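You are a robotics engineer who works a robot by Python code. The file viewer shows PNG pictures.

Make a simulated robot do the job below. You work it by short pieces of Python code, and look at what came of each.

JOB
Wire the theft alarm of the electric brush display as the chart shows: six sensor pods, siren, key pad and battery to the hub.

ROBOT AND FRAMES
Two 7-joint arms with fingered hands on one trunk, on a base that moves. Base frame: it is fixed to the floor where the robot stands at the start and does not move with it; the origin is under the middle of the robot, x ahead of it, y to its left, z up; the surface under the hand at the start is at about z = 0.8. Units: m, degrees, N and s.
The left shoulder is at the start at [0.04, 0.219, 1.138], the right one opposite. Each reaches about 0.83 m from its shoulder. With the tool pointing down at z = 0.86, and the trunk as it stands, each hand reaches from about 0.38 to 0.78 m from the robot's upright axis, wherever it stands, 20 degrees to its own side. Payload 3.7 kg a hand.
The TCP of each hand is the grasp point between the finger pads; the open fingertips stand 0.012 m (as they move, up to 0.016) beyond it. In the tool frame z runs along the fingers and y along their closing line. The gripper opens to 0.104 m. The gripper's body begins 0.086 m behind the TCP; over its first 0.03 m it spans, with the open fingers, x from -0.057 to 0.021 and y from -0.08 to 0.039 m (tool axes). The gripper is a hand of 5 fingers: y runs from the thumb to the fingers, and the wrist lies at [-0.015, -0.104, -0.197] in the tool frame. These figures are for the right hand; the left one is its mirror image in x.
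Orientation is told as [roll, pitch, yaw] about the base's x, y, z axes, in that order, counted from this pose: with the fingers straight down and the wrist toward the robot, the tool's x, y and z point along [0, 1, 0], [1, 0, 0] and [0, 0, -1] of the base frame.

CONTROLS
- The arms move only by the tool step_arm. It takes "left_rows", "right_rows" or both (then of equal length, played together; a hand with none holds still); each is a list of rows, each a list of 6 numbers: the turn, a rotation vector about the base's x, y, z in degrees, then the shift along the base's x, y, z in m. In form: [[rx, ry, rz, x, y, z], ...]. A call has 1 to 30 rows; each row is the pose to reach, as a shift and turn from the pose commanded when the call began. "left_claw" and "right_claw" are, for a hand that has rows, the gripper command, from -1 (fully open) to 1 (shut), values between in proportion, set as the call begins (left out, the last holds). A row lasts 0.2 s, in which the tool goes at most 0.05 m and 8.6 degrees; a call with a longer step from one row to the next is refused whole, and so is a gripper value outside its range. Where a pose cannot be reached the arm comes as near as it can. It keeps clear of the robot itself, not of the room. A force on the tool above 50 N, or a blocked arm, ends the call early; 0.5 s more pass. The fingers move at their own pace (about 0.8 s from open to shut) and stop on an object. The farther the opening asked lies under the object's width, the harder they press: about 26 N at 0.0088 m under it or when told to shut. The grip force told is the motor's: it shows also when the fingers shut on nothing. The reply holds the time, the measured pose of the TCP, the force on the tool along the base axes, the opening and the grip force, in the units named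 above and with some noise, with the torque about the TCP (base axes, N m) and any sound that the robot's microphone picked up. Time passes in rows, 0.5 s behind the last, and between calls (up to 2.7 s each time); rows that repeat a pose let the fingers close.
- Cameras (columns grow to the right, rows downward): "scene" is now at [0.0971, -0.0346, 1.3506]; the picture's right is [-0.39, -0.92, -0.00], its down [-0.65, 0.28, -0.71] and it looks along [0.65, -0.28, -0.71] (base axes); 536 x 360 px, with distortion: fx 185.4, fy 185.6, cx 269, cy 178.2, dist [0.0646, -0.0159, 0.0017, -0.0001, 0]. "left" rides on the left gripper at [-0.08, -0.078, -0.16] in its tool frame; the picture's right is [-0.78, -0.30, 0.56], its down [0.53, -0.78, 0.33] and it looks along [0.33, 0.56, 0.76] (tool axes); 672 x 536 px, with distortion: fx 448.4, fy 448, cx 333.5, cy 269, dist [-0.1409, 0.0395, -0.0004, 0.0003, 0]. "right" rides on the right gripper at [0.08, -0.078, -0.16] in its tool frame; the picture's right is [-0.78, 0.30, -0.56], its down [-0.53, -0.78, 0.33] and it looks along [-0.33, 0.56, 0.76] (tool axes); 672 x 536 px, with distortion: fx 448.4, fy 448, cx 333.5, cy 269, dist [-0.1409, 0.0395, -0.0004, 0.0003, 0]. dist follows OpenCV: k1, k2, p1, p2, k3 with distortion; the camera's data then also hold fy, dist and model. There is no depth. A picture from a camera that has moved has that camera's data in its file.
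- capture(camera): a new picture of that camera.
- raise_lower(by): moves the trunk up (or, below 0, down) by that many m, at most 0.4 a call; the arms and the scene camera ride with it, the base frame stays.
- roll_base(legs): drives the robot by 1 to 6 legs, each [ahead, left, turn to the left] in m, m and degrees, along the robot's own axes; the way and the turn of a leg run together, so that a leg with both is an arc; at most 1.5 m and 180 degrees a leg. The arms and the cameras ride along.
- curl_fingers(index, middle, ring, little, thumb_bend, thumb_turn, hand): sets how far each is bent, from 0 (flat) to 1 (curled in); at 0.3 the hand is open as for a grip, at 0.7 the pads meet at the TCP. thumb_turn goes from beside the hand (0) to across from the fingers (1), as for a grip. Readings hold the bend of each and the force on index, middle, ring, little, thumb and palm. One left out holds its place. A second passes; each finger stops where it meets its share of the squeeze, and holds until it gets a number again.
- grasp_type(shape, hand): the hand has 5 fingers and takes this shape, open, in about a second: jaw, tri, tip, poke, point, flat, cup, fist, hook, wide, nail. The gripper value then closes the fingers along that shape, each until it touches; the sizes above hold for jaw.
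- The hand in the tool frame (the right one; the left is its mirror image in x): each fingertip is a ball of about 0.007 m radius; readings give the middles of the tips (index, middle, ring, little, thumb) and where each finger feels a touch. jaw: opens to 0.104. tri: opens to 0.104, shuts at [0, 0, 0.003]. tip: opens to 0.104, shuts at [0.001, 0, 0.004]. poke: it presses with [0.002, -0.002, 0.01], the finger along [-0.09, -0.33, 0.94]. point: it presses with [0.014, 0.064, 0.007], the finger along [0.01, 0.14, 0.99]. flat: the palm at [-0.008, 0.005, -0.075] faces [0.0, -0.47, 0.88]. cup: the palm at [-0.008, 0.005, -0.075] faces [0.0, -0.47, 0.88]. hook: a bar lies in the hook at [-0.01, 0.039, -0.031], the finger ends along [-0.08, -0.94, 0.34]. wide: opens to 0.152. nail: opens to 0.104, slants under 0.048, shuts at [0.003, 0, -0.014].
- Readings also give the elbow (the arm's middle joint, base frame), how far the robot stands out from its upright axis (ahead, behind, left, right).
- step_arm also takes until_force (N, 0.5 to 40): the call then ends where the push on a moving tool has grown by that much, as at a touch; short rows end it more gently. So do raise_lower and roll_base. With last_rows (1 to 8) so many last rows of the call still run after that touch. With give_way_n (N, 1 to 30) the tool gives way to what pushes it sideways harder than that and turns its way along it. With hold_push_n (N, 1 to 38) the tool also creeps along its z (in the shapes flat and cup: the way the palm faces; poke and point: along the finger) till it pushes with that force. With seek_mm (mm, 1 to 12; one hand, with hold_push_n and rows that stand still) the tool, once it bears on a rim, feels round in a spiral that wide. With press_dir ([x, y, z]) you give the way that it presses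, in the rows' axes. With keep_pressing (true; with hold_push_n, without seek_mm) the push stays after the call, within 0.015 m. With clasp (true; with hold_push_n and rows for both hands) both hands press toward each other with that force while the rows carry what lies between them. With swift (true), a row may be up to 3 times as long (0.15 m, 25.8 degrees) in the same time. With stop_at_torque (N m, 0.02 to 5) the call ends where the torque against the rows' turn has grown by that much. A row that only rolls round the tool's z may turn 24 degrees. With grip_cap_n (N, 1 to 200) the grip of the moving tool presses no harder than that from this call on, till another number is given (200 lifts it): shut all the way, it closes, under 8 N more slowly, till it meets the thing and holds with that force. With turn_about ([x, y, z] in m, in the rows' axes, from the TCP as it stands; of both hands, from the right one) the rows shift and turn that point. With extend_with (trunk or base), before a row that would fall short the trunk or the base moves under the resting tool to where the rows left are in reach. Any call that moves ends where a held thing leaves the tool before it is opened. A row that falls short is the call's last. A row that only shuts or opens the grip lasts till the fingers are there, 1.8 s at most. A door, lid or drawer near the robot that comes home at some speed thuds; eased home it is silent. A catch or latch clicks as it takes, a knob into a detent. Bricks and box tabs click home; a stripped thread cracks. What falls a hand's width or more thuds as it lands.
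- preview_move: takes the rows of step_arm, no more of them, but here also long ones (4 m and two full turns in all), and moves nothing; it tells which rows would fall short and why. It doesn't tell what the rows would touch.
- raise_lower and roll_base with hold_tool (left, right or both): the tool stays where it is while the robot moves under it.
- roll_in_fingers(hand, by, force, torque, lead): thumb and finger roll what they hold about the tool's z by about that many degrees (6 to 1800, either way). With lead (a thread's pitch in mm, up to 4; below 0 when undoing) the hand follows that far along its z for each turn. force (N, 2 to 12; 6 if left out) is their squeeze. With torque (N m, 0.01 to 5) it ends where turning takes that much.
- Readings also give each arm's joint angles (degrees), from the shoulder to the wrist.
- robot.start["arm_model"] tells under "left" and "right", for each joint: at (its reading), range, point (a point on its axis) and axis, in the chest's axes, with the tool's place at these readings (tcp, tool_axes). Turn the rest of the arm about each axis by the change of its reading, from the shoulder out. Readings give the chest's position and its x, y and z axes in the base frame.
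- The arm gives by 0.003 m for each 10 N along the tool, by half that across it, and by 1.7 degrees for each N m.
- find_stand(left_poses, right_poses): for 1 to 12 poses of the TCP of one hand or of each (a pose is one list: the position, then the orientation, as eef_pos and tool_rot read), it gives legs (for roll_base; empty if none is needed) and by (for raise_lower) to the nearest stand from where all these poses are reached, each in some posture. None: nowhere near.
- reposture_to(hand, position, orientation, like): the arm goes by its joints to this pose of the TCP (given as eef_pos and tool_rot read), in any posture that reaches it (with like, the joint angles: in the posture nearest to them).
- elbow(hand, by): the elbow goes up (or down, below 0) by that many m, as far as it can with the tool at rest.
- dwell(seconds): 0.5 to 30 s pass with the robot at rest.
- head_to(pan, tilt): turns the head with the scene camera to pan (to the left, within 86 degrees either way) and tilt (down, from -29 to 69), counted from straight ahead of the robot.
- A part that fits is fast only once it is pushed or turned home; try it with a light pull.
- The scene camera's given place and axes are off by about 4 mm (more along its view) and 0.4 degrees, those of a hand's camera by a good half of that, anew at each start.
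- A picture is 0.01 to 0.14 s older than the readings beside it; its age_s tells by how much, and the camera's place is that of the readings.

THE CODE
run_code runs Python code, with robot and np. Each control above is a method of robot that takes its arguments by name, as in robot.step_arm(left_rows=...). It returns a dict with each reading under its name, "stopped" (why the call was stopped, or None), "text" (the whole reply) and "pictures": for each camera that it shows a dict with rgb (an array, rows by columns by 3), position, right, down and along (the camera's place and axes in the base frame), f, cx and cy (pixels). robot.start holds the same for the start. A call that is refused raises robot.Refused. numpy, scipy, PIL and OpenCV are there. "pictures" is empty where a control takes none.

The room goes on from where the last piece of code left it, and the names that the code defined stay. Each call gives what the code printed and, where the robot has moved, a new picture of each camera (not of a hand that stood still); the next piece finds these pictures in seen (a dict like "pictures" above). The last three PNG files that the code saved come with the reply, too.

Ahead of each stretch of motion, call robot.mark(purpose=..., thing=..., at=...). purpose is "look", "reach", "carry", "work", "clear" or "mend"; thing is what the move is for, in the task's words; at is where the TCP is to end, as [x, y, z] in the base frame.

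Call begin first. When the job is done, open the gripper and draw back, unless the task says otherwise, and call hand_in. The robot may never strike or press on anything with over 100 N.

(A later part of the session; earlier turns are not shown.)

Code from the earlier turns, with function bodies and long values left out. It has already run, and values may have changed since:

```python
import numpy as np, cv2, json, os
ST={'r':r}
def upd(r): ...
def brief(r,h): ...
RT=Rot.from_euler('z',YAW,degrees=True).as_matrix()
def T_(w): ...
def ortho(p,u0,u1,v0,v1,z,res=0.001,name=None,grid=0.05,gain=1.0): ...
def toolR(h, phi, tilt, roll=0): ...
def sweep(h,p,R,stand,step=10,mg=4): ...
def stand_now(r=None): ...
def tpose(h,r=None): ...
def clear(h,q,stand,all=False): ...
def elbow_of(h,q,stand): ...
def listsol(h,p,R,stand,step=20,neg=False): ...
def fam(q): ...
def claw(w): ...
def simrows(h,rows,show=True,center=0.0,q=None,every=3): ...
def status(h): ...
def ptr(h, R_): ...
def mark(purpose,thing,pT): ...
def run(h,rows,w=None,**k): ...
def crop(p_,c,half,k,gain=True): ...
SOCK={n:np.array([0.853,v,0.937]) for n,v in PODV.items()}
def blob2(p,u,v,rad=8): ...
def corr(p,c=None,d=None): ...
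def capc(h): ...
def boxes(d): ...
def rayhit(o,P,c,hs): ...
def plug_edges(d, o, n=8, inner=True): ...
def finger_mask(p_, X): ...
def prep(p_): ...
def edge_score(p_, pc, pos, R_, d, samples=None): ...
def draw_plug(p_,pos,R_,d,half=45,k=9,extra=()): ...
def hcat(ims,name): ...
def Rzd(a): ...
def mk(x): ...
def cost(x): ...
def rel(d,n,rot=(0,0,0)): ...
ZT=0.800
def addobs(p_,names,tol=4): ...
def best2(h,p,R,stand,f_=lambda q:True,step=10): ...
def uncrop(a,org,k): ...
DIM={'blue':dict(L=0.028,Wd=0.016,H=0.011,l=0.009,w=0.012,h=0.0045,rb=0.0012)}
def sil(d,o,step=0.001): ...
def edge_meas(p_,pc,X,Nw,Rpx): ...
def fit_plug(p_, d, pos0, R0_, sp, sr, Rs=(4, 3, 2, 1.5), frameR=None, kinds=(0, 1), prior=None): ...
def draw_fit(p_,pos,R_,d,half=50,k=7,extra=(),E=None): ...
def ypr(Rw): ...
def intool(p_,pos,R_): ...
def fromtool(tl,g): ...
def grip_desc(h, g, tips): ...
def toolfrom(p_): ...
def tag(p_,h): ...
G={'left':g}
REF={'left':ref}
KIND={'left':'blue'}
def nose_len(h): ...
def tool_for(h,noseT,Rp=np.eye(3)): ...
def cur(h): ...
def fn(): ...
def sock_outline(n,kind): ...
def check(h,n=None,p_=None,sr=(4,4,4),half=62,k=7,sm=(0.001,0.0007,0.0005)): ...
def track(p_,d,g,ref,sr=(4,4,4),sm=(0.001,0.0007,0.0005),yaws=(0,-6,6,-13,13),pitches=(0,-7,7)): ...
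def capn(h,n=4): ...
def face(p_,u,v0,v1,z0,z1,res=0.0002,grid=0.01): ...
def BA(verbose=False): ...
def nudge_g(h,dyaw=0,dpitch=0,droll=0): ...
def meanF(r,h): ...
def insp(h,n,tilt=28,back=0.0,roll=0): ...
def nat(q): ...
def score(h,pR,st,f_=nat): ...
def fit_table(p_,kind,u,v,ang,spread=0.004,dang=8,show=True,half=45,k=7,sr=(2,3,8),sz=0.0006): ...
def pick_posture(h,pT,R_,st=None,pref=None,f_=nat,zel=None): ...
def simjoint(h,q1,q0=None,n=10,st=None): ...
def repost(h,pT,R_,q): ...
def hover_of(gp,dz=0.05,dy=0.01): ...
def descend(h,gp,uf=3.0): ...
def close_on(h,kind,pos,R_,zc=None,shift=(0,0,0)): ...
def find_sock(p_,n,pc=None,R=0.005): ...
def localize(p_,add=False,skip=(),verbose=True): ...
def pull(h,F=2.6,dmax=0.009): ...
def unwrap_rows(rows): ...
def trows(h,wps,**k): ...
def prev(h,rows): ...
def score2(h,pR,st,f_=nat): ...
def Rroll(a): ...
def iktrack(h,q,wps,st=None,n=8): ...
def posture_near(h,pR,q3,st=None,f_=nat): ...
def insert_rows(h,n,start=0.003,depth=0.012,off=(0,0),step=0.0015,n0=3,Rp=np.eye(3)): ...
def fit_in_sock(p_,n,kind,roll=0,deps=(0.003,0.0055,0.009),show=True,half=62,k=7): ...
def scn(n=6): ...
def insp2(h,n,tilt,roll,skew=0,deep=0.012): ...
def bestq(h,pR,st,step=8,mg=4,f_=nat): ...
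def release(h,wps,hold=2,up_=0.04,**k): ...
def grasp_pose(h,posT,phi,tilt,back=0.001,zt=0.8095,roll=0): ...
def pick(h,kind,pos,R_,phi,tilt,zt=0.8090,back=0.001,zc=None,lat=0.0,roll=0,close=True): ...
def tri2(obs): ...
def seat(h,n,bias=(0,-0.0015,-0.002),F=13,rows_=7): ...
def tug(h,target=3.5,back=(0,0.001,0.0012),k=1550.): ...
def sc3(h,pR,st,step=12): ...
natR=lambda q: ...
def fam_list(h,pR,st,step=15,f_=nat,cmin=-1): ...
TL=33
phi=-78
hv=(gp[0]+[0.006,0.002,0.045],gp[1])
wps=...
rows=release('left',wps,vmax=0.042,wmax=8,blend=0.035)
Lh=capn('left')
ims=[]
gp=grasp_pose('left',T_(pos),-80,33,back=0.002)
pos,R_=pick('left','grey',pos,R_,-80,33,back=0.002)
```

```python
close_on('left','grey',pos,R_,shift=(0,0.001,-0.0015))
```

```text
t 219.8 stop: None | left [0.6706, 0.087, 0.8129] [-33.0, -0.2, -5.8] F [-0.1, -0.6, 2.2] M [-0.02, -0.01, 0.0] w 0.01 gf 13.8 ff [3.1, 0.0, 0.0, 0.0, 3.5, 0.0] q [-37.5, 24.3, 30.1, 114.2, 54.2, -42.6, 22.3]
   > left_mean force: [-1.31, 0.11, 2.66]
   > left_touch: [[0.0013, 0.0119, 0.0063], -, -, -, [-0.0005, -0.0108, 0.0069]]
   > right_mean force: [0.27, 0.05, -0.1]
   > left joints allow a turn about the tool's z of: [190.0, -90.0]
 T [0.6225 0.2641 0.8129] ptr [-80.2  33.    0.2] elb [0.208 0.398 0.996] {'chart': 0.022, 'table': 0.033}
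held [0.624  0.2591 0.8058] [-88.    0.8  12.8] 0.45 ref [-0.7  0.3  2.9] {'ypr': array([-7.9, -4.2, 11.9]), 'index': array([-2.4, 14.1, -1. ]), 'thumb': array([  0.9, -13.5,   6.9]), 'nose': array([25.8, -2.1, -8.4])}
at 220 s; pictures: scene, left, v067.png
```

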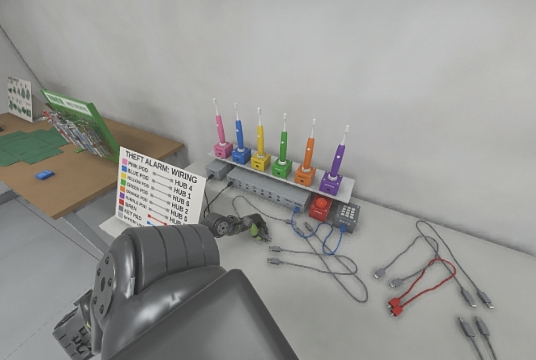

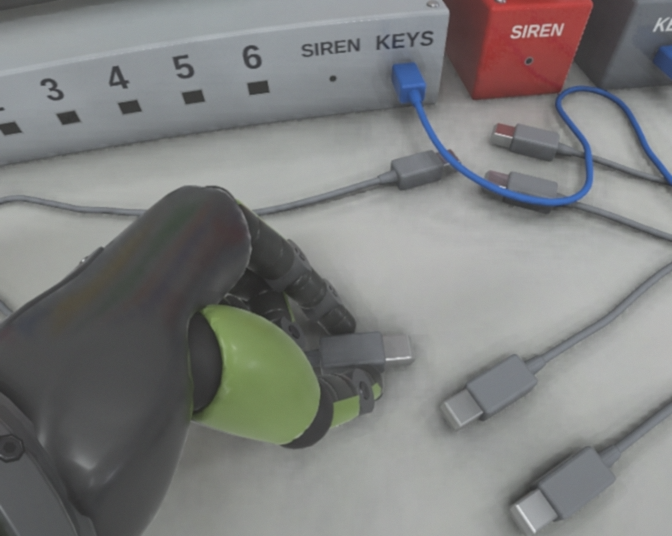

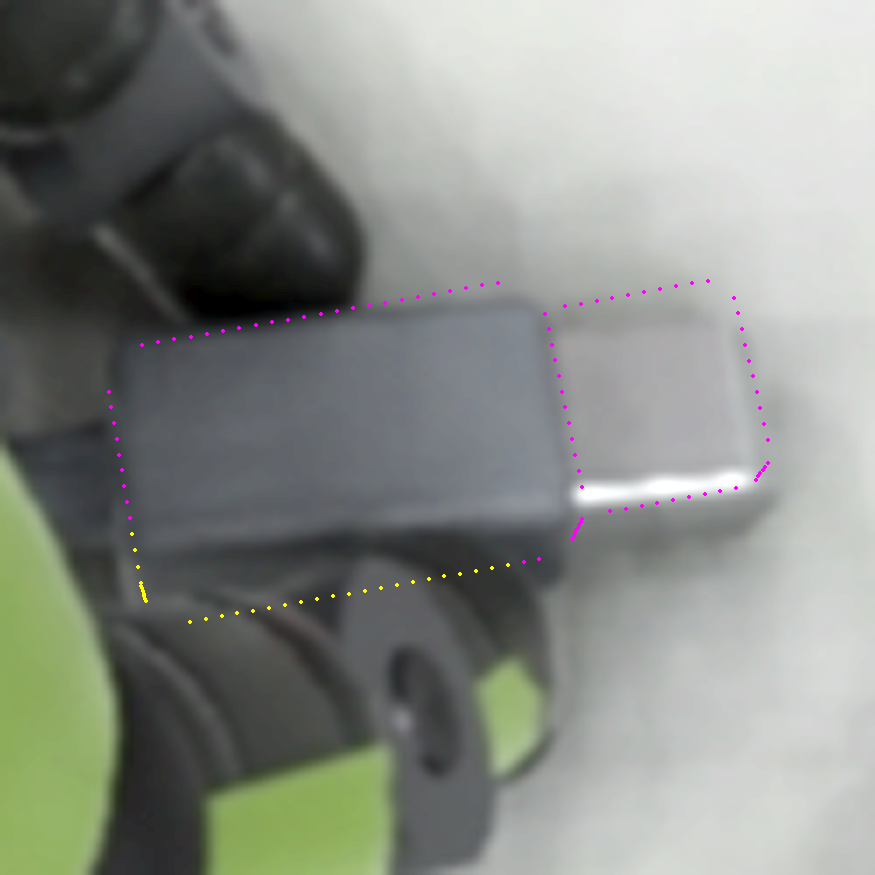

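```python
r=upd(robot.dwell(seconds=0.5));brief(r,'left')
Lh=capn('left')
def refit_held(h,p_,kind,yaws,zc=None,show=True):
    d=DIM[kind];pp,RR=p_['tool'];mid=pp+RR@(p_['tips'][0]+p_['tips'][4])/2;out=[];zc=zc or ZT+d['H']/2
    for yaw in yaws:
        for al in(-0.001,0.002):
            R1=RT@Rzd(yaw);p1=mid+R1[:,0]*al;p1[2]=zc
            a,b,i=fit_plug(p_,d,p1,R1,(0.003,0.0015,0.0005),(1.5,3,4),Rs=(3,2,1.5));out.append((i['score']-0.004*(i['x'][1:5]**2).sum(),a,b,i))
    _,pos,R_,i=max(out,key=lambda a:a[0]);KIND[h]=kind;G[h]=intool(p_,pos,R_);REF[h]=(mid-pos)@R_
    print('held',T_(pos),ypr(R_).round(1),round(i['score'],2),'ref',(REF[h]*1000).round(1),grip_desc(h,G[h],p_['tips']))
    if show:draw_fit(p_,pos,R_,d,62,7).save(fn())
    ST['pic']=p_
refit_held('left',Lh,'grey',(-94,-90,-86,-82,-78))
```

```text
t 220.3 stop: None | left [0.6697, 0.0875, 0.8118] [-33.0, -0.2, -5.7] F [0.0, 0.3, 1.5] M [0.02, 0.0, 0.02] w 0.0114 gf 11.7 ff [21.7, 0.0, 0.0, 0.1, 22.9, 0.0] q [-37.5, 24.3, 30.0, 114.1, 54.1, -42.6, 22.2]
   > left_mean force: [-0.23, 0.2, 1.68]
   > left_touch: [[-0.0021, 0.0099, 0.0033], -, -, -, [-0.0021, -0.0074, 0.0046]]
   > right_mean force: [-0.28, -0.23, 0.01]
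held [0.6246 0.2596 0.8061] [-96.   -4.7  -0.1] 0.35 ref [-0.4 -1.1  4.4] {'ypr': array([-16. ,  -9.4,  -1.8]), 'index': array([-4. , 10.9,  3.8]), 'thumb': array([  3.3, -13.1,   4.9]), 'nose': array([25.2, -5.3, -9.9])}
at 221 s; pictures: scene, v068.png
```

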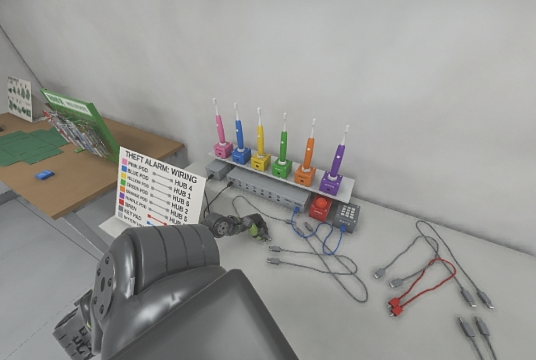

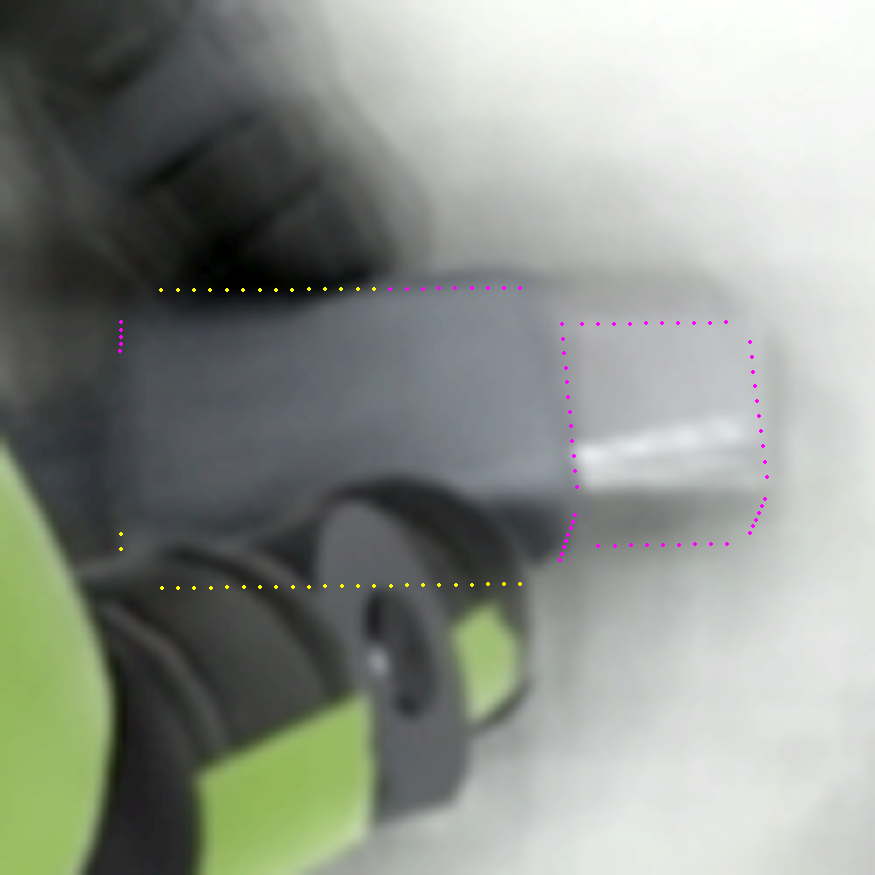

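```python
Lh=capn('left');refit_held('left',Lh,'grey',(-94,-90,-86,-82,-78))
```

```text
held [0.6244 0.2605 0.806 ] [-91.3  -7.3  -0.4] 0.49 ref [ 0.1 -0.8  4.5] {'ypr': array([-11.4, -12.2,  -1.6]), 'index': array([-2.5, 11.4,  4. ]), 'thumb': array([  2.7, -13.1,   5.1]), 'nose': array([ 24.6,  -3.6, -11. ])}
at 221 s; pictures: v069.png
```

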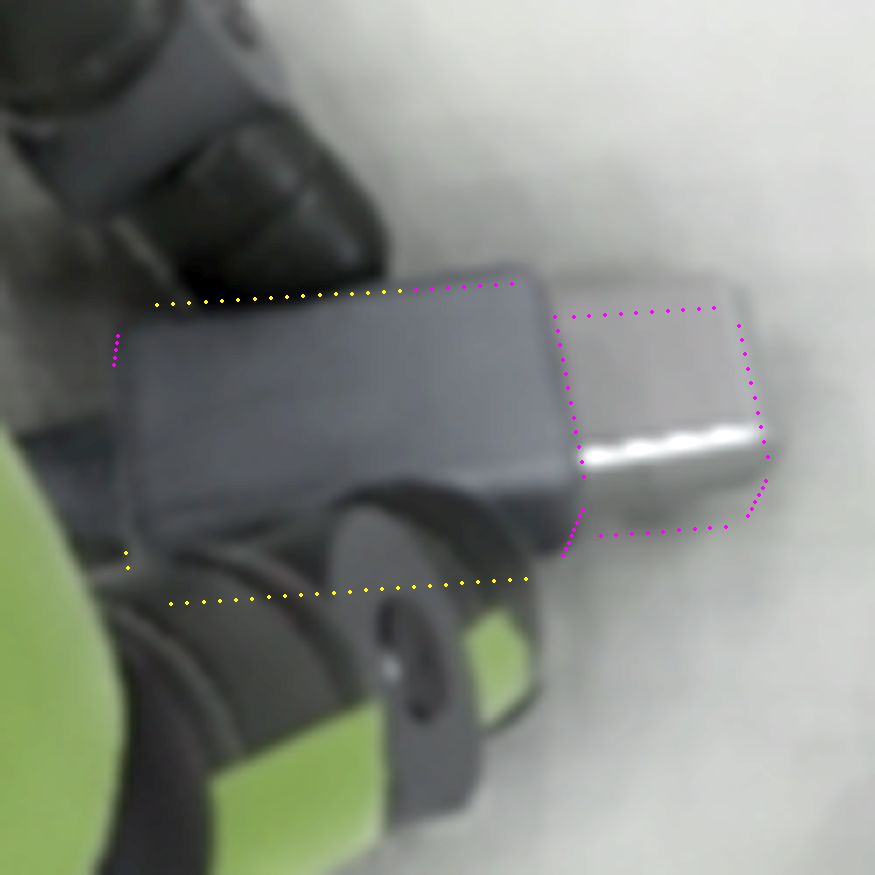

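```python
def refit_held(h,p_,kind,yaws,zc=None,show=True):
    d=DIM[kind];pp,RR=p_['tool'];mid=pp+RR@(p_['tips'][0]+p_['tips'][4])/2;out=[];zc=zc or ZT+d['H']/2
    pr=lambda pos,R_:np.array([((mid-pos)@R_)[1]/0.0003])
    for yaw in yaws:
        for al in(-0.001,0.002):
            R1=RT@Rzd(yaw);p1=mid+R1[:,0]*al;p1[2]=zc
            a,b,i=fit_plug(p_,d,p1,R1,(0.003,0.0015,0.0007),(0.7,0.7,4),Rs=(2.5,1.5),prior=pr);out.append((i['score']-0.004*(i['x'][1:5]**2).sum(),a,b,i))
    print([(round(o[0],2),round(ypr(o[2])[0],1)) for o in out])
    _,pos,R_,i=max(out,key=lambda a:a[0]);KIND[h]=kind;G[h]=intool(p_,pos,R_);REF[h]=(mid-pos)@R_
    print('held',T_(pos),ypr(R_).round(1),round(i['score'],2),'ref',(REF[h]*1000).round(1),grip_desc(h,G[h],p_['tips']))
    if show:draw_fit(p_,pos,R_,d,62,7).save(fn())
    ST['pic']=p_
refit_held('left',Lh,'grey',(-92,-89,-86,-83,-80))
```

```text
[(np.float64(0.37), np.float64(-93.7)), (np.float64(0.17), np.float64(-92.8)), (np.float64(0.4), np.float64(-89.7)), (np.float64(0.26), np.float64(-88.6)), (np.float64(0.4), np.float64(-89.5)), (np.float64(0.24), np.float64(-87.9)), (np.float64(0.34), np.float64(-83.6)), (np.float64(0.25), np.float64(-83.2)), (np.float64(0.29), np.float64(-79.9)), (np.float64(0.25), np.float64(-79.0))]
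held [0.624  0.2604 0.8075] [-89.5   0.3   0.2] 0.42 ref [ 0.6 -0.4  2.9] {'ypr': array([-9.4, -4.6, -0.9]), 'index': array([-1.7, 11.9,  2.6]), 'thumb': array([  2.9, -12.8,   3.3]), 'nose': array([25.3, -3.3, -6.5])}
at 221 s; pictures: v070.png
```

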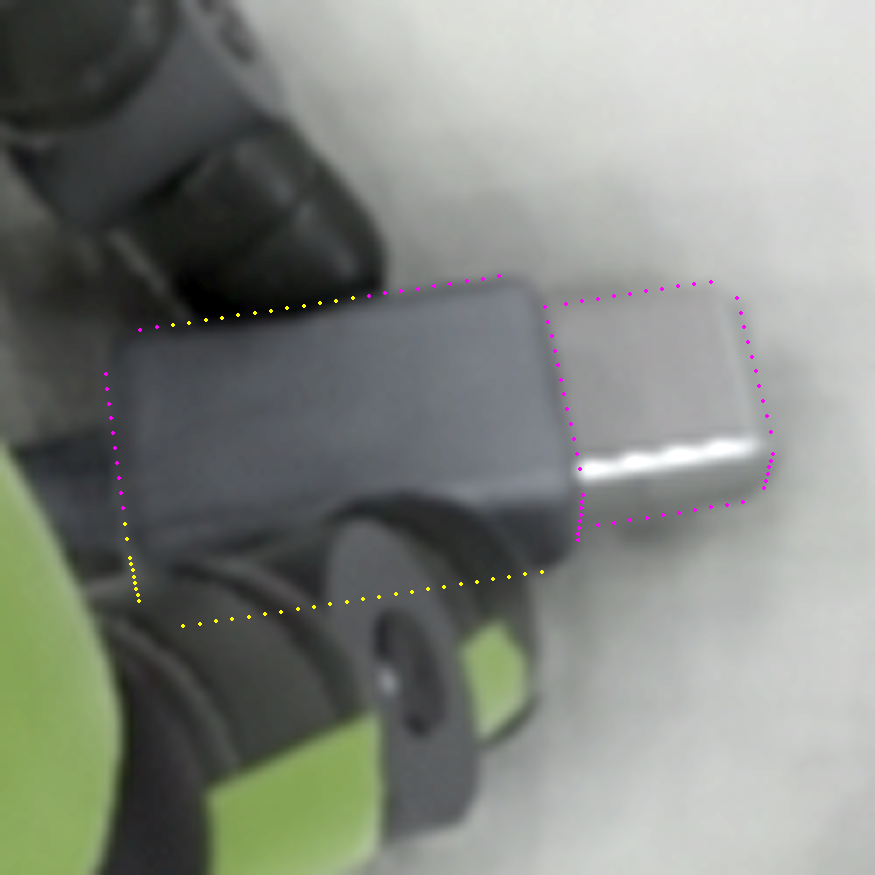

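```python
REF['left']=np.array([0.0005,-0.0003,0.0035]);st=stand_now();p0,R0_=tpose('left')
A2=(np.array([0.765,0.40,0.98]),toolR('left',0,33))
rows=trows('left',[(p0+[0.002,0,0.04],R0_),(p0+[0.04,0.0,0.12],toolR('left',-60,33,0)),A2],vmax=0.04,wmax=7.5,blend=0.04)
qa,w=simrows('left',rows,show=False);print(qa.round(),w,prev('left',rows),len(rows))
B_=(np.array([0.795,0.61,1.0]),toolR('left',6,33))
def post_q3(h,pR,q3,st=None):
    qs=[q for q in sweep(h,*pR,st or stand_now(),3,mg=2) if q[5]<10 and -30<q[0]<130 and q[1]<80];return min(qs,key=lambda q:abs(q[2]-q3))
qb=post_q3('left',B_,100);print(qb.round())
simjoint('left',qb,qa,n=8)
pre=tool_for('left',SOCK['pink']-[0.012,0,0]);en=tool_for('left',SOCK['pink']+[0.014,0,0]);print(ptr('left',pre[1]))
q1,w=iktrack('left',qb,[pre]);print(q1.round(),w);q1,w=iktrack('left',q1,[en]);print(q1.round(),clear('left',q1,st,True))
```

```text
[   9.   26.   27.  113.  -17. -101.   90.] (0.024, 'chart') every row is in reach 14
[ 86.  21. 100.  82. -63. -37.  14.]
  0.0 [0.763 0.401 0.98 ] [ 0. 33. -0.] [0.41 0.32 0.96] (0.078, 'chart')
  0.1 [0.789 0.462 1.044] [ 4. 41.  3.] [0.45 0.3  0.97] (0.062, 'chart')
  0.2 [0.79  0.524 1.091] [ 9. 46.  5.] [0.49 0.28 0.99] (0.051, 'chart')
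  0.4 [0.776 0.581 1.113] [13. 48.  6.] [0.52 0.27 1.02] (0.047, 'chart')
  0.5 [0.758 0.625 1.111] [17. 47.  6.] [0.55 0.25 1.05] (0.048, 'chart')
  0.6 [0.745 0.652 1.09 ] [18. 44.  5.] [0.58 0.24 1.08] (0.053, 'chart')
  0.8 [0.745 0.658 1.057] [17. 40.  3.] [0.59 0.23 1.12] (0.06, 'chart')
  0.9 [0.762 0.643 1.024] [13. 36.  2.] [0.61 0.22 1.16] (0.068, 'chart')
  1.0 [0.795 0.61  1.   ] [ 6. 33.  0.] [0.61 0.21 1.21] (0.064, 'br_blue')
[ 9.3362 32.6638  0.1111]
[ 77.  30. 106.  63. -73. -29.  32.] (0.04, 'br_blue')
[ 75.  32. 104.  54. -82. -30.  45.] {'shelf': 0.049, 'pod_pink': 0.017, 'br_pink': 0.036, 'pod_blue': 0.042, 'br_blue': 0.014}
at 221 s; pictures: scene
```

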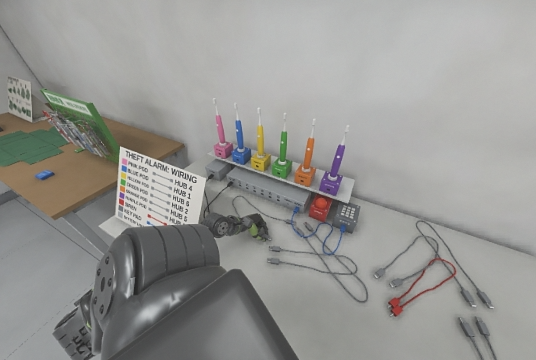

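```python
qb=post_q3('left',B_,93);print(qb.round())
mark('carry','grey lead plug to the pink pod',pre[0])
r=run('left',rows)
if not r['stopped'] and r['left_gripper_width']>0.007:
    r=repost('left',*B_,qb)
Lh=localize(capn('left'),add=True);check('left','pink',Lh,sm=(0.001,0.0004,0.001))
```

```text
[ 76.  20.  92.  82. -58. -46.  22.]
 t 223.9 stop: None | left [0.8458, 0.1814, 0.9802] [-32.9, 0.2, 74.5] F [0.2, -0.6, 0.4] M [0.0, 0.0, -0.01] w 0.0104 gf 11.3 ff [10.8, 0.0, 0.1, 0.1, 10.8, 0.0] q [8.9, 26.2, 27.7, 113.1, -16.6, -100.4, 89.6]
   > left_touch: [[-0.0012, 0.0097, 0.0045], -, -, -, [-0.0032, -0.0064, 0.0047]]
   > left joints allow a turn about the tool's z of: [110.0, -180.0]
 T [0.7659 0.4022 0.9802] ptr [ 0.1 32.9 -0.2] elb [0.414 0.32  0.957] {}
 t 227.5 stop: None | left [0.9296, 0.3753, 1.0001] [-33.0, 0.3, 80.5] F [0.6, 0.5, -0.5] M [0.02, 0.01, 0.01] w 0.0121 gf 11.5 ff [10.9, 0.0, 0.0, 0.0, 10.9, 0.1] q [74.9, 20.1, 91.5, 82.2, -57.0, -46.9, 22.0]
   > left_touch: [[-0.0008, 0.009, 0.0031], -, -, -, [-0.0019, -0.0072, 0.0031]]
 T [0.7944 0.6115 1.0001] ptr [ 6.1 33.  -0.3] elb [0.604 0.209 1.153] {}
loc [-0.4 -0.4 -0.4] [-0.02  0.03 -0.01] {'pink': 0.1, 'blue': 0.1}
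fit 0.7 [0.1 0.2 0.5 1.9 1.1 0.5] ypr [1.9 1.7 1.8] nose [0.8236 0.6113 0.9966] nose-sock mm [-32.  -41.   60.8] {'ypr': array([-4.2, -3.2,  1.4]), 'index': array([-0.3, 11.7,  1. ]), 'thumb': array([  0.5, -12.5,   2.5]), 'nose': array([25.6, -1.8, -5.6])}
at 228 s; pictures: scene, left, v071.png
```

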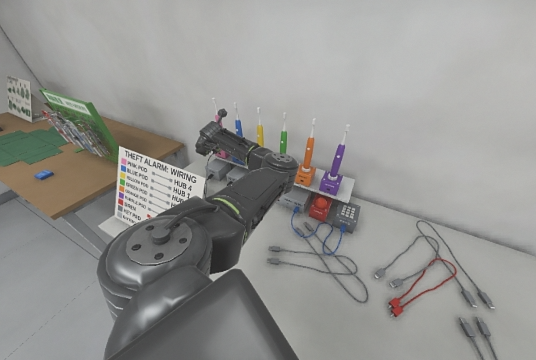

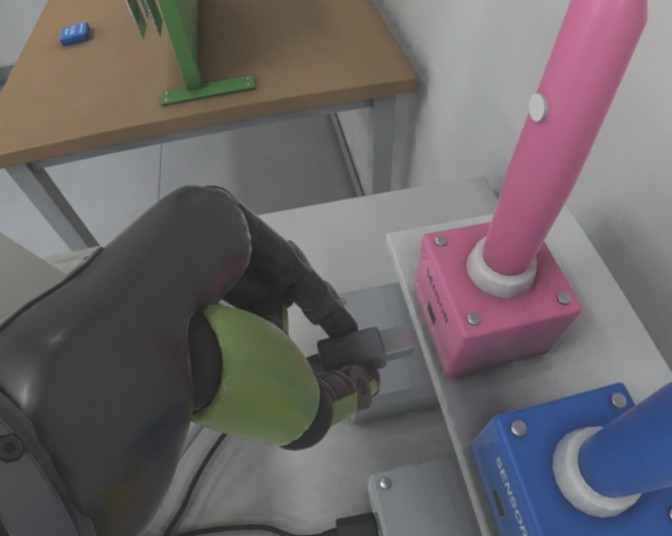

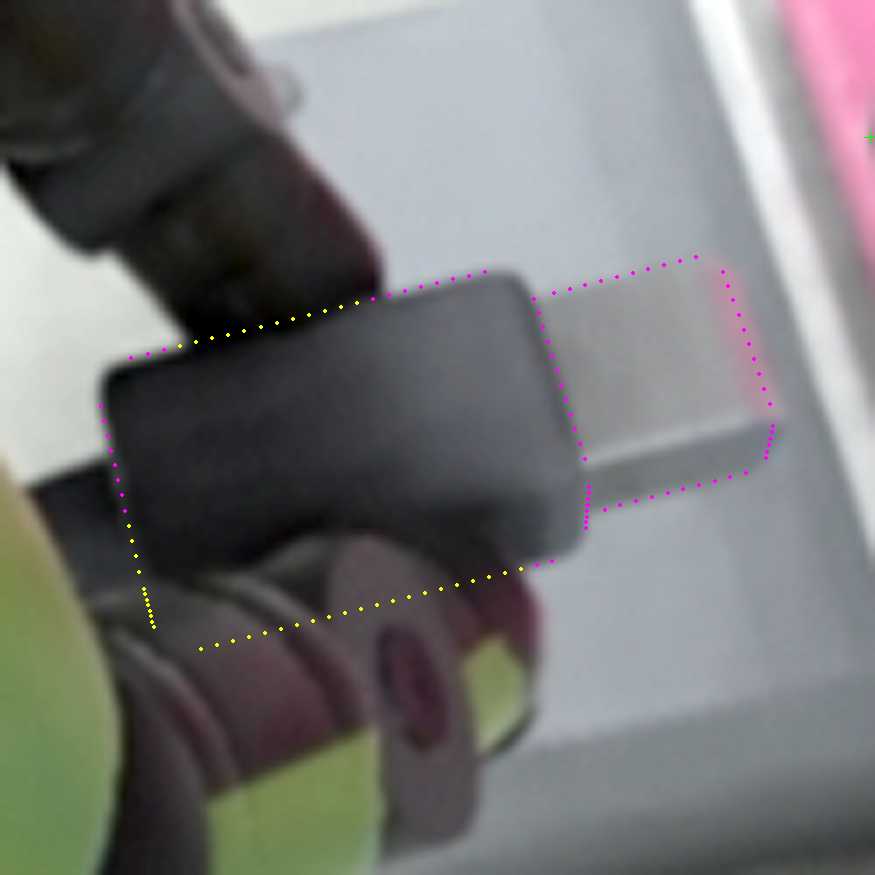

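```python
def approach(h,n,Rp=np.eye(3),gap=0.010,via=(-0.006,-0.008,0.02),cmin=0.012,sm=(0.001,0.0004,0.001)):
    pre=tool_for(h,SOCK[n]-[gap,0,0],Rp)
    rows=trows(h,([(pre[0]+via,pre[1])] if via is not None else [])+[pre],vmax=0.025,blend=0.015)
    q,w=simrows(h,rows,show=False);q2,w2=iktrack(h,q,[tool_for(h,SOCK[n]+[DIM[KIND[h]]['l']+0.002,0,0],Rp)]);print('sim',q.round(),w,'end',q2.round(),clear(h,q2,stand_now(),True))
    if w[0]<cmin:print('NOT RUN');return
    run(h,rows);p_=localize(capn(h),add=True);check(h,n,p_,sm=sm);return p_
Lh=approach('left','pink')
```

```text
sim [ 69.  31.  97.  62. -59. -42.  28.] (0.039, 'chart') end [ 69.  33.  95.  54. -65. -40.  37.] {'chart': 0.045, 'pod_pink': 0.019, 'br_pink': 0.037, 'pod_blue': 0.048, 'br_blue': 0.02}
 t 229.4 stop: None | left [0.961, 0.4097, 0.9385] [-31.3, 1.7, 78.6] F [0.2, -0.3, 0.2] M [0.0, -0.01, -0.02] w 0.0121 gf 11.8 ff [11.0, 0.0, 0.0, 0.0, 10.9, 0.1] q [68.0, 30.9, 96.4, 62.0, -58.0, -41.5, 28.3]
   > left_touch: [[-0.0001, 0.0097, 0.0028], -, -, -, [-0.0024, -0.0064, 0.0022]]
   > left joints allow a turn about the tool's z of: [110.0, -50.0]
 T [0.8154 0.653  0.9385] ptr [ 4.2 31.3 -1.7] elb [0.591 0.273 1.128] {'chart': 0.037, 'pod_pink': 0.045, 'br_blue': 0.047}
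loc [ 0.  -1.  -0.3] [-0.03  0.01 -0.01] {'pink': 0.1}
fit 0.66 [0.1 0.2 0.4 2.  0.9 0.4] ypr [ 4.8  1.9 -0.1] nose [0.8443 0.6544 0.9361] nose-sock mm [-11.3   2.1   0.4] {'ypr': array([ 0.6, -1.3,  1.5]), 'index': array([-0.9, 12. ,  1.7]), 'thumb': array([  1. , -12.3,   3.5]), 'nose': array([26.3,  0.6, -4.6])}
at 230 s; pictures: scene, left, v072.png
```

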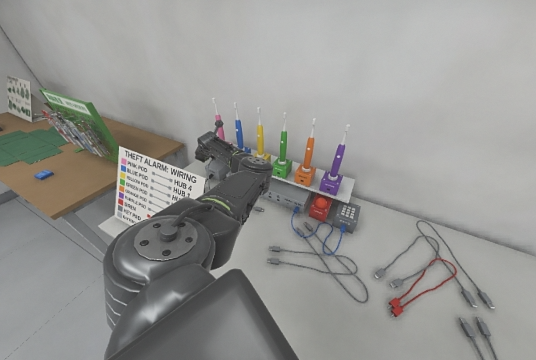

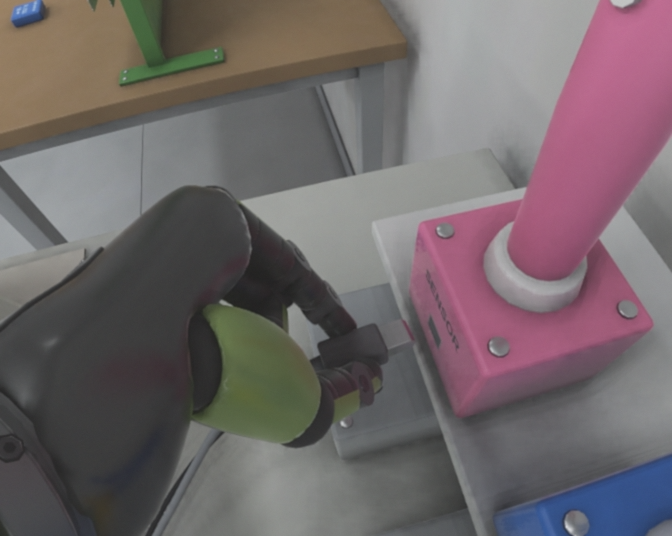

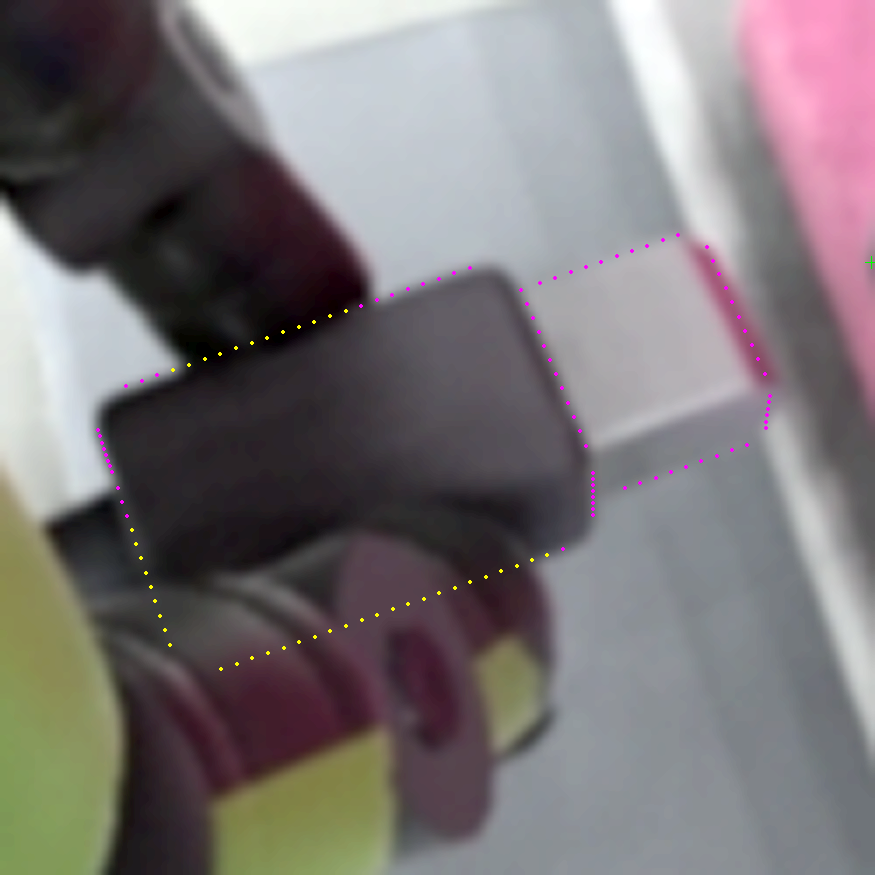

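```python
def insert(h,n,Rp=np.eye(3),uf=6,off=(0,0),cmin=0.008):
    l=DIM[KIND[h]]['l'];rows=insert_rows(h,n,Rp=Rp,depth=l+0.004,off=off,step=0.002)
    q,w=simrows(h,rows,show=False);print('sim',q.round(),w)
    if w[0]<cmin:print('NOT RUN');return
    mark('work','push the plug into '+NAME[n],tool_for(h,SOCK[n]+[l,0,0],Rp)[0])
    r=run(h,rows,until_force=uf);print('F',T_(r[h+'_force']),'M',T_(r[h+'_moment']))
    p_=localize(capn(h),skip=(n,));check(h,n,p_,sm=(0.002,0.0005,0.001));return p_
NAME={**{k:'the %s pod'%k for k in('pink','blue','yellow','green','orange','purple')},**{'h%d'%i:'HUB %d'%i for i in range(1,7)},'hs':'HUB SIREN','siren':'the siren'}
Lh=insert('left','pink')
```

```text
sim [ 68.  35.  94.  52. -61. -42.  31.] (0.018, 'pod_pink')
 t 232.4 stop: stopped in row 10 (left hand): the force on the tool changed by as much as was asked; the commanded pose now lies on the row's line, as far along as the tool got | left [0.9771, 0.4062, 0.9408] [-29.0, 1.4, 73.9] F [-1.5, -1.6, 0.5] M [-0.01, -0.04, -0.05] w 0.0105 gf 25.9 ff [23.4, 0.0, 0.1, 0.0, 25.0, 0.0] q [67.9, 34.4, 94.5, 55.0, -59.1, -42.8, 27.6]
   > left_touch: [[0.0, 0.0095, 0.0022], -, -, -, [-0.0007, -0.0071, 0.0028]]
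   > left joints allow a turn about the tool's z of: [90.0, -40.0]
   > stopped in row 10 (left hand): the force on the tool changed by as much as was asked; the commanded pose now lies on the row's line, as far along as the tool got
 T [0.8319 0.654  0.9408] ptr [-0.5 29.  -1.4] elb [0.59  0.296 1.137] {'chart': 0.039, 'pod_pink': 0.028, 'br_pink': 0.046, 'br_blue': 0.03}
F [-1.0145 -1.9444  0.5   ] M [ 0.0011 -0.0412 -0.05  ]
no sockets seen
fit 0.69 [0.1 0.2 0.5 2.  1.1 0.5] ypr [-5.2  0.9  0.1] nose [0.8596 0.6511 0.9346] nose-sock mm [ 4.  -1.3 -1.1] {'ypr': array([-4.7, -0.2,  1.6]), 'index': array([-0.5, 11.8,  2.7]), 'thumb': array([  0.7, -12.2,   3. ]), 'nose': array([24.8, -1.4, -5.3])}
at 232 s; pictures: scene, left, v073.png
```

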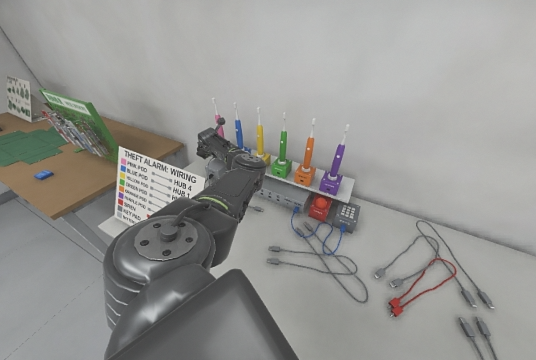

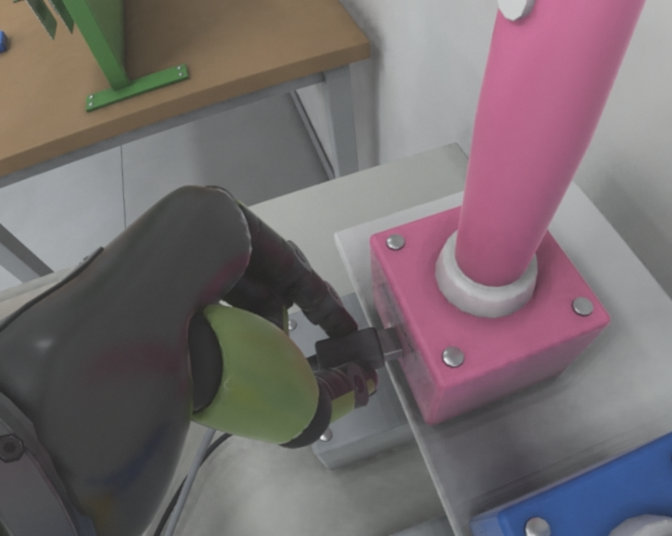

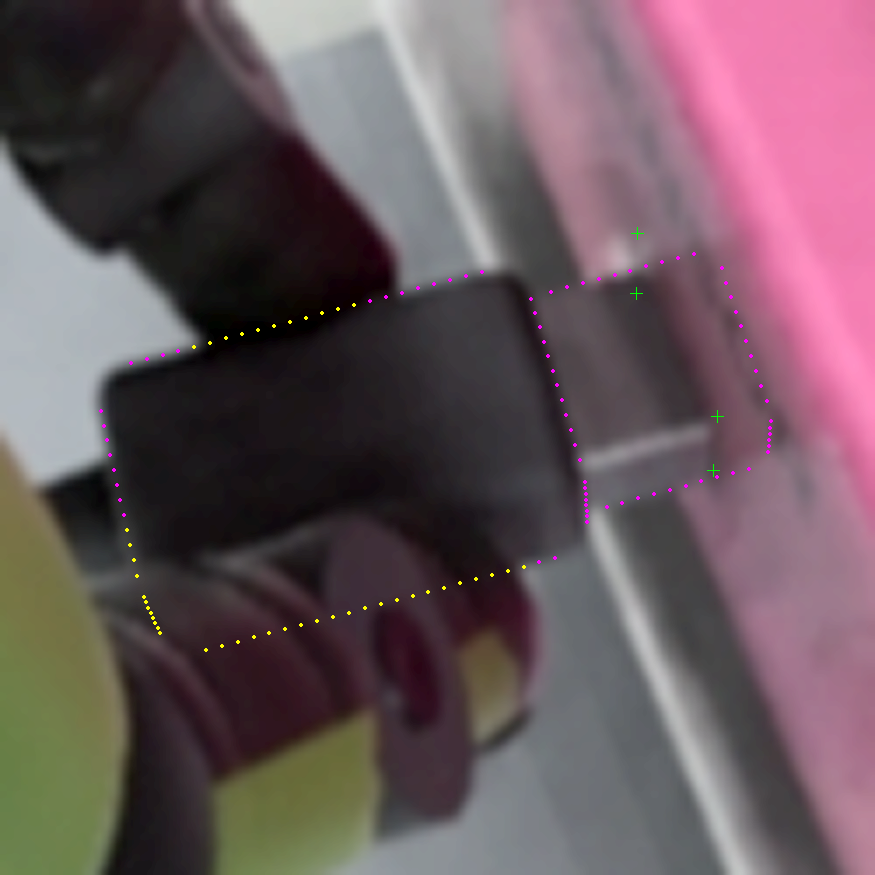

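```python
r=seat('left','pink',bias=(0,-0.003,-0.001),F=12,rows_=8)
Lh=localize(capn('left'),skip=('pink',));pos,R_=fit_in_sock(Lh,'pink','grey',0,deps=(0.005,0.008,0.012))
```

```text
t 234.3 stop: None | left [0.9798, 0.4055, 0.9434] [-28.8, 1.2, 74.2] F [-13.5, -0.5, 1.3] M [0.05, 0.01, -0.04] w 0.0103 gf 25.5 ff [22.3, 0.1, 0.0, 0.1, 27.3, 0.0] q [67.7, 35.1, 93.8, 52.3, -61.4, -42.4, 30.9]
   > left_mean force: [-11.13, 1.06, 1.36]
   > left_touch: [[-0.0006, 0.0092, 0.0026], -, -, -, [-0.0007, -0.0071, 0.0029]]
   > right_mean force: [-0.18, 0.17, 0.3]
   > left joints allow a turn about the tool's z of: [90.0, -30.0]
 T [0.8347 0.6541 0.9434] ptr [-0.2 28.8 -1.2] elb [0.59  0.297 1.136] {'chart': 0.039, 'pod_pink': 0.024, 'br_pink': 0.041, 'br_blue': 0.024}
meanF [-11.0051  -1.9721   1.36  ] M [ 0.0455  0.0231 -0.04  ]
no sockets seen
insock 0.66 [0.1 0.2 0.5 2.1 1.2 0.5] ypr [-5.8 -0.2  0.4] nose-sock [5.8 0.2 0.8] gap mm 6.2
at 234 s; pictures: scene, left, v074.png
```

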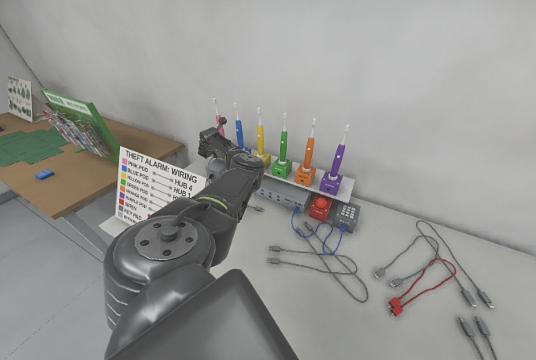

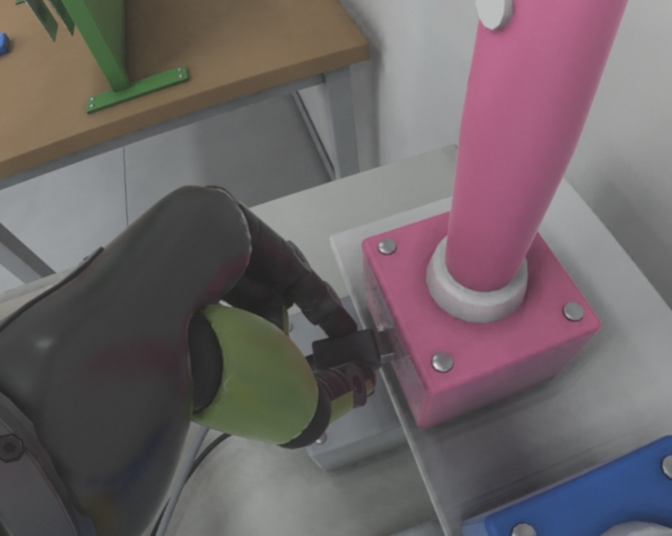

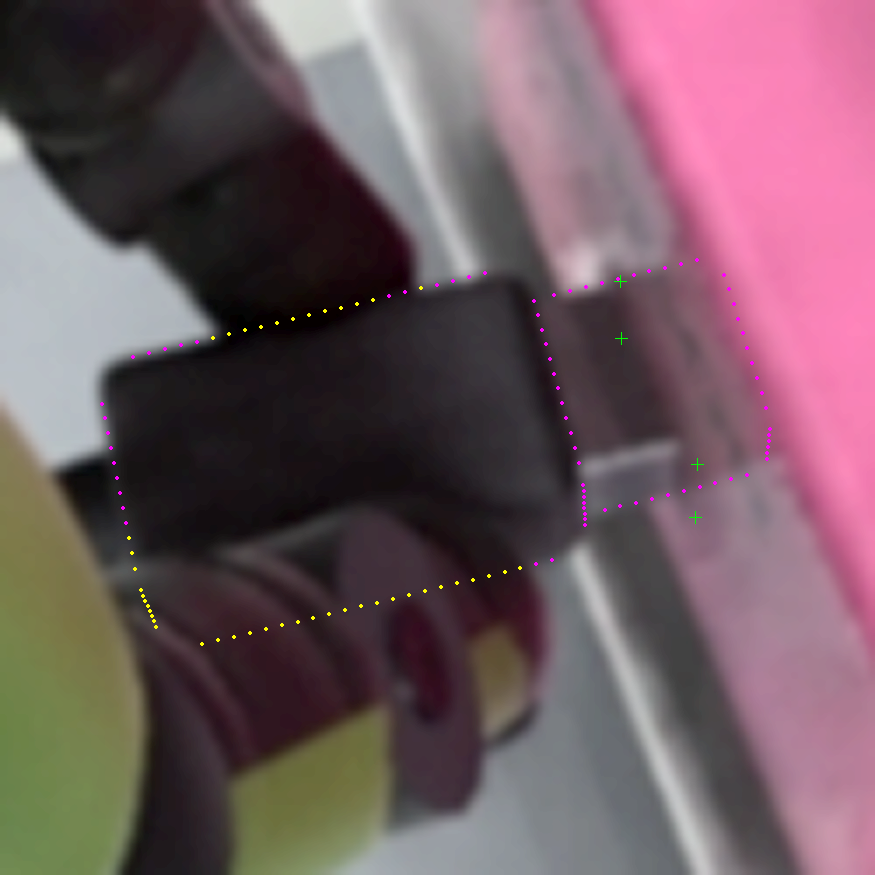

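```python
r=seat('left','pink',bias=(0,-0.0045,-0.002),F=12,rows_=7)
Lh=localize(capn('left'),skip=('pink',));pos,R_=fit_in_sock(Lh,'pink','grey',0,deps=(0.005,0.008,0.012))
```

```text
t 235.9 stop: None | left [0.9797, 0.4028, 0.9415] [-28.8, 1.1, 74.3] F [-11.3, 2.7, 2.1] M [0.04, 0.02, -0.03] w 0.0105 gf 26.6 ff [25.1, 0.0, 0.0, 0.0, 25.6, 0.0] q [67.6, 34.3, 93.7, 53.2, -61.2, -42.2, 30.9]
   > left_mean force: [-10.36, 2.44, 2.43]
   > left_touch: [[-0.0008, 0.0093, 0.0031], -, -, -, [-0.0019, -0.0071, 0.0027]]
   > right_mean force: [-0.2, -0.13, -0.25]
   > left joints allow a turn about the tool's z of: [90.0, -30.0]
 T [0.8353 0.6514 0.9415] ptr [-0.1 28.8 -1.1] elb [0.593 0.296 1.138] {'chart': 0.04, 'pod_pink': 0.023, 'br_pink': 0.041, 'br_blue': 0.022}
meanF [-10.6345  -0.4359   2.43  ] M [ 0.0331  0.03   -0.03  ]
no sockets seen
insock 0.64 [0.1 0.3 0.6 2.2 1.  0.5] ypr [ 3.3 -7.3 -2.9] nose-sock [ 7.4  0.7 -1.8] gap mm 4.6
at 236 s; pictures: scene, v075.png
```

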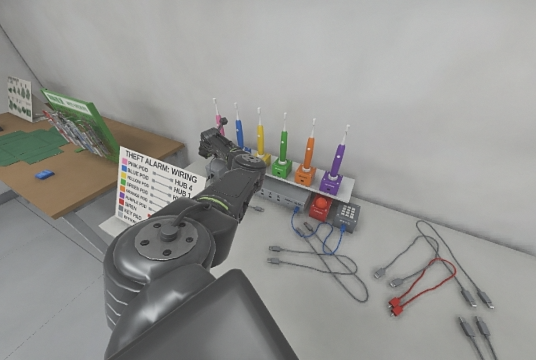

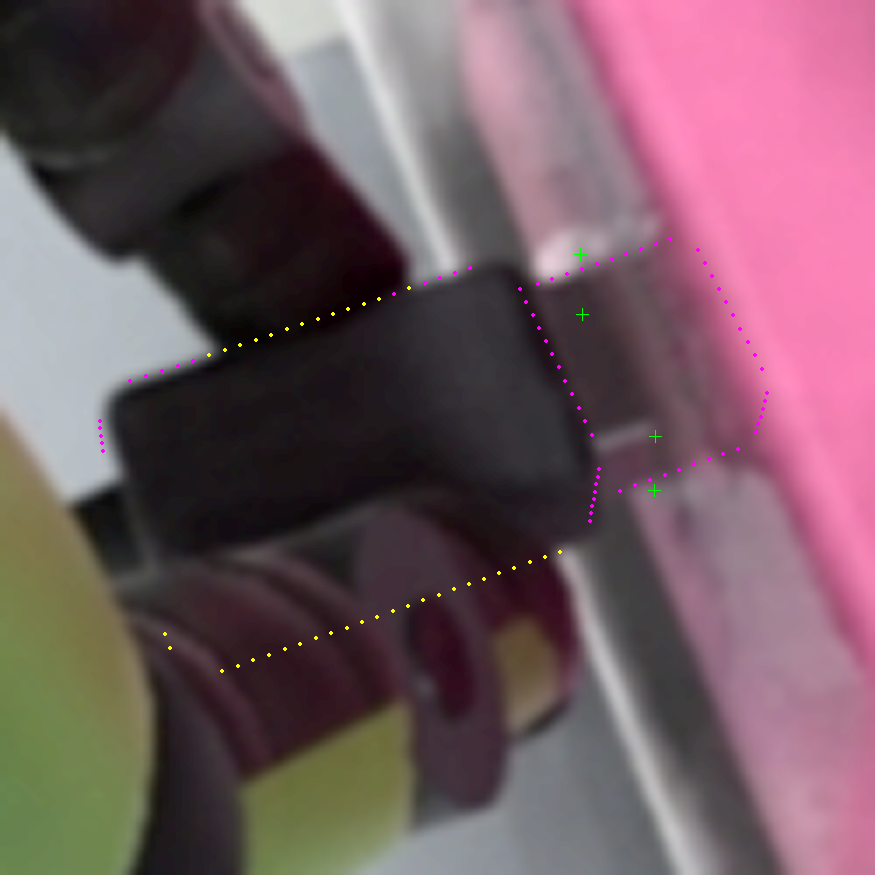

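```python
r=seat('left','pink',bias=(0,-0.0015,-0.001),F=17,rows_=7)
Lh=localize(capn('left'),skip=('pink',));pos,R_=fit_in_sock(Lh,'pink','grey',0,deps=(0.008,0.012))
```

```text
t 237.6 stop: None | left [0.9836, 0.4005, 0.9409] [-28.9, 1.0, 74.3] F [-15.2, 3.3, 3.8] M [0.04, 0.02, -0.02] w 0.0105 gf 26.0 ff [25.6, 0.0, 0.1, 0.1, 25.0, 0.0] q [67.4, 34.8, 93.3, 51.5, -62.5, -41.9, 33.1]
   > left_mean force: [-13.72, 3.98, 3.15]
   > left_touch: [[-0.0003, 0.009, 0.0025], -, -, -, [-0.0023, -0.0067, 0.0021]]
   > right_mean force: [0.05, -0.1, 0.11]
   > left joints allow a turn about the tool's z of: [90.0, -30.0]
   > heard: snap
 T [0.8397 0.6503 0.9409] ptr [-0.1 28.9 -1. ] elb [0.59  0.296 1.137] {'chart': 0.039, 'pod_pink': 0.021, 'br_pink': 0.039, 'br_blue': 0.02}
meanF [-14.2849   0.1438   3.15  ] M [ 0.0331  0.03   -0.02  ]
no sockets seen
insock 0.46 [0.1 0.2 0.4 3.3 1.1 0.5] ypr [-1.8 -1.3 -3.2] nose-sock [ 7.3 -1.4 -0.4] gap mm 4.7
at 238 s; pictures: scene, left, v076.png
```

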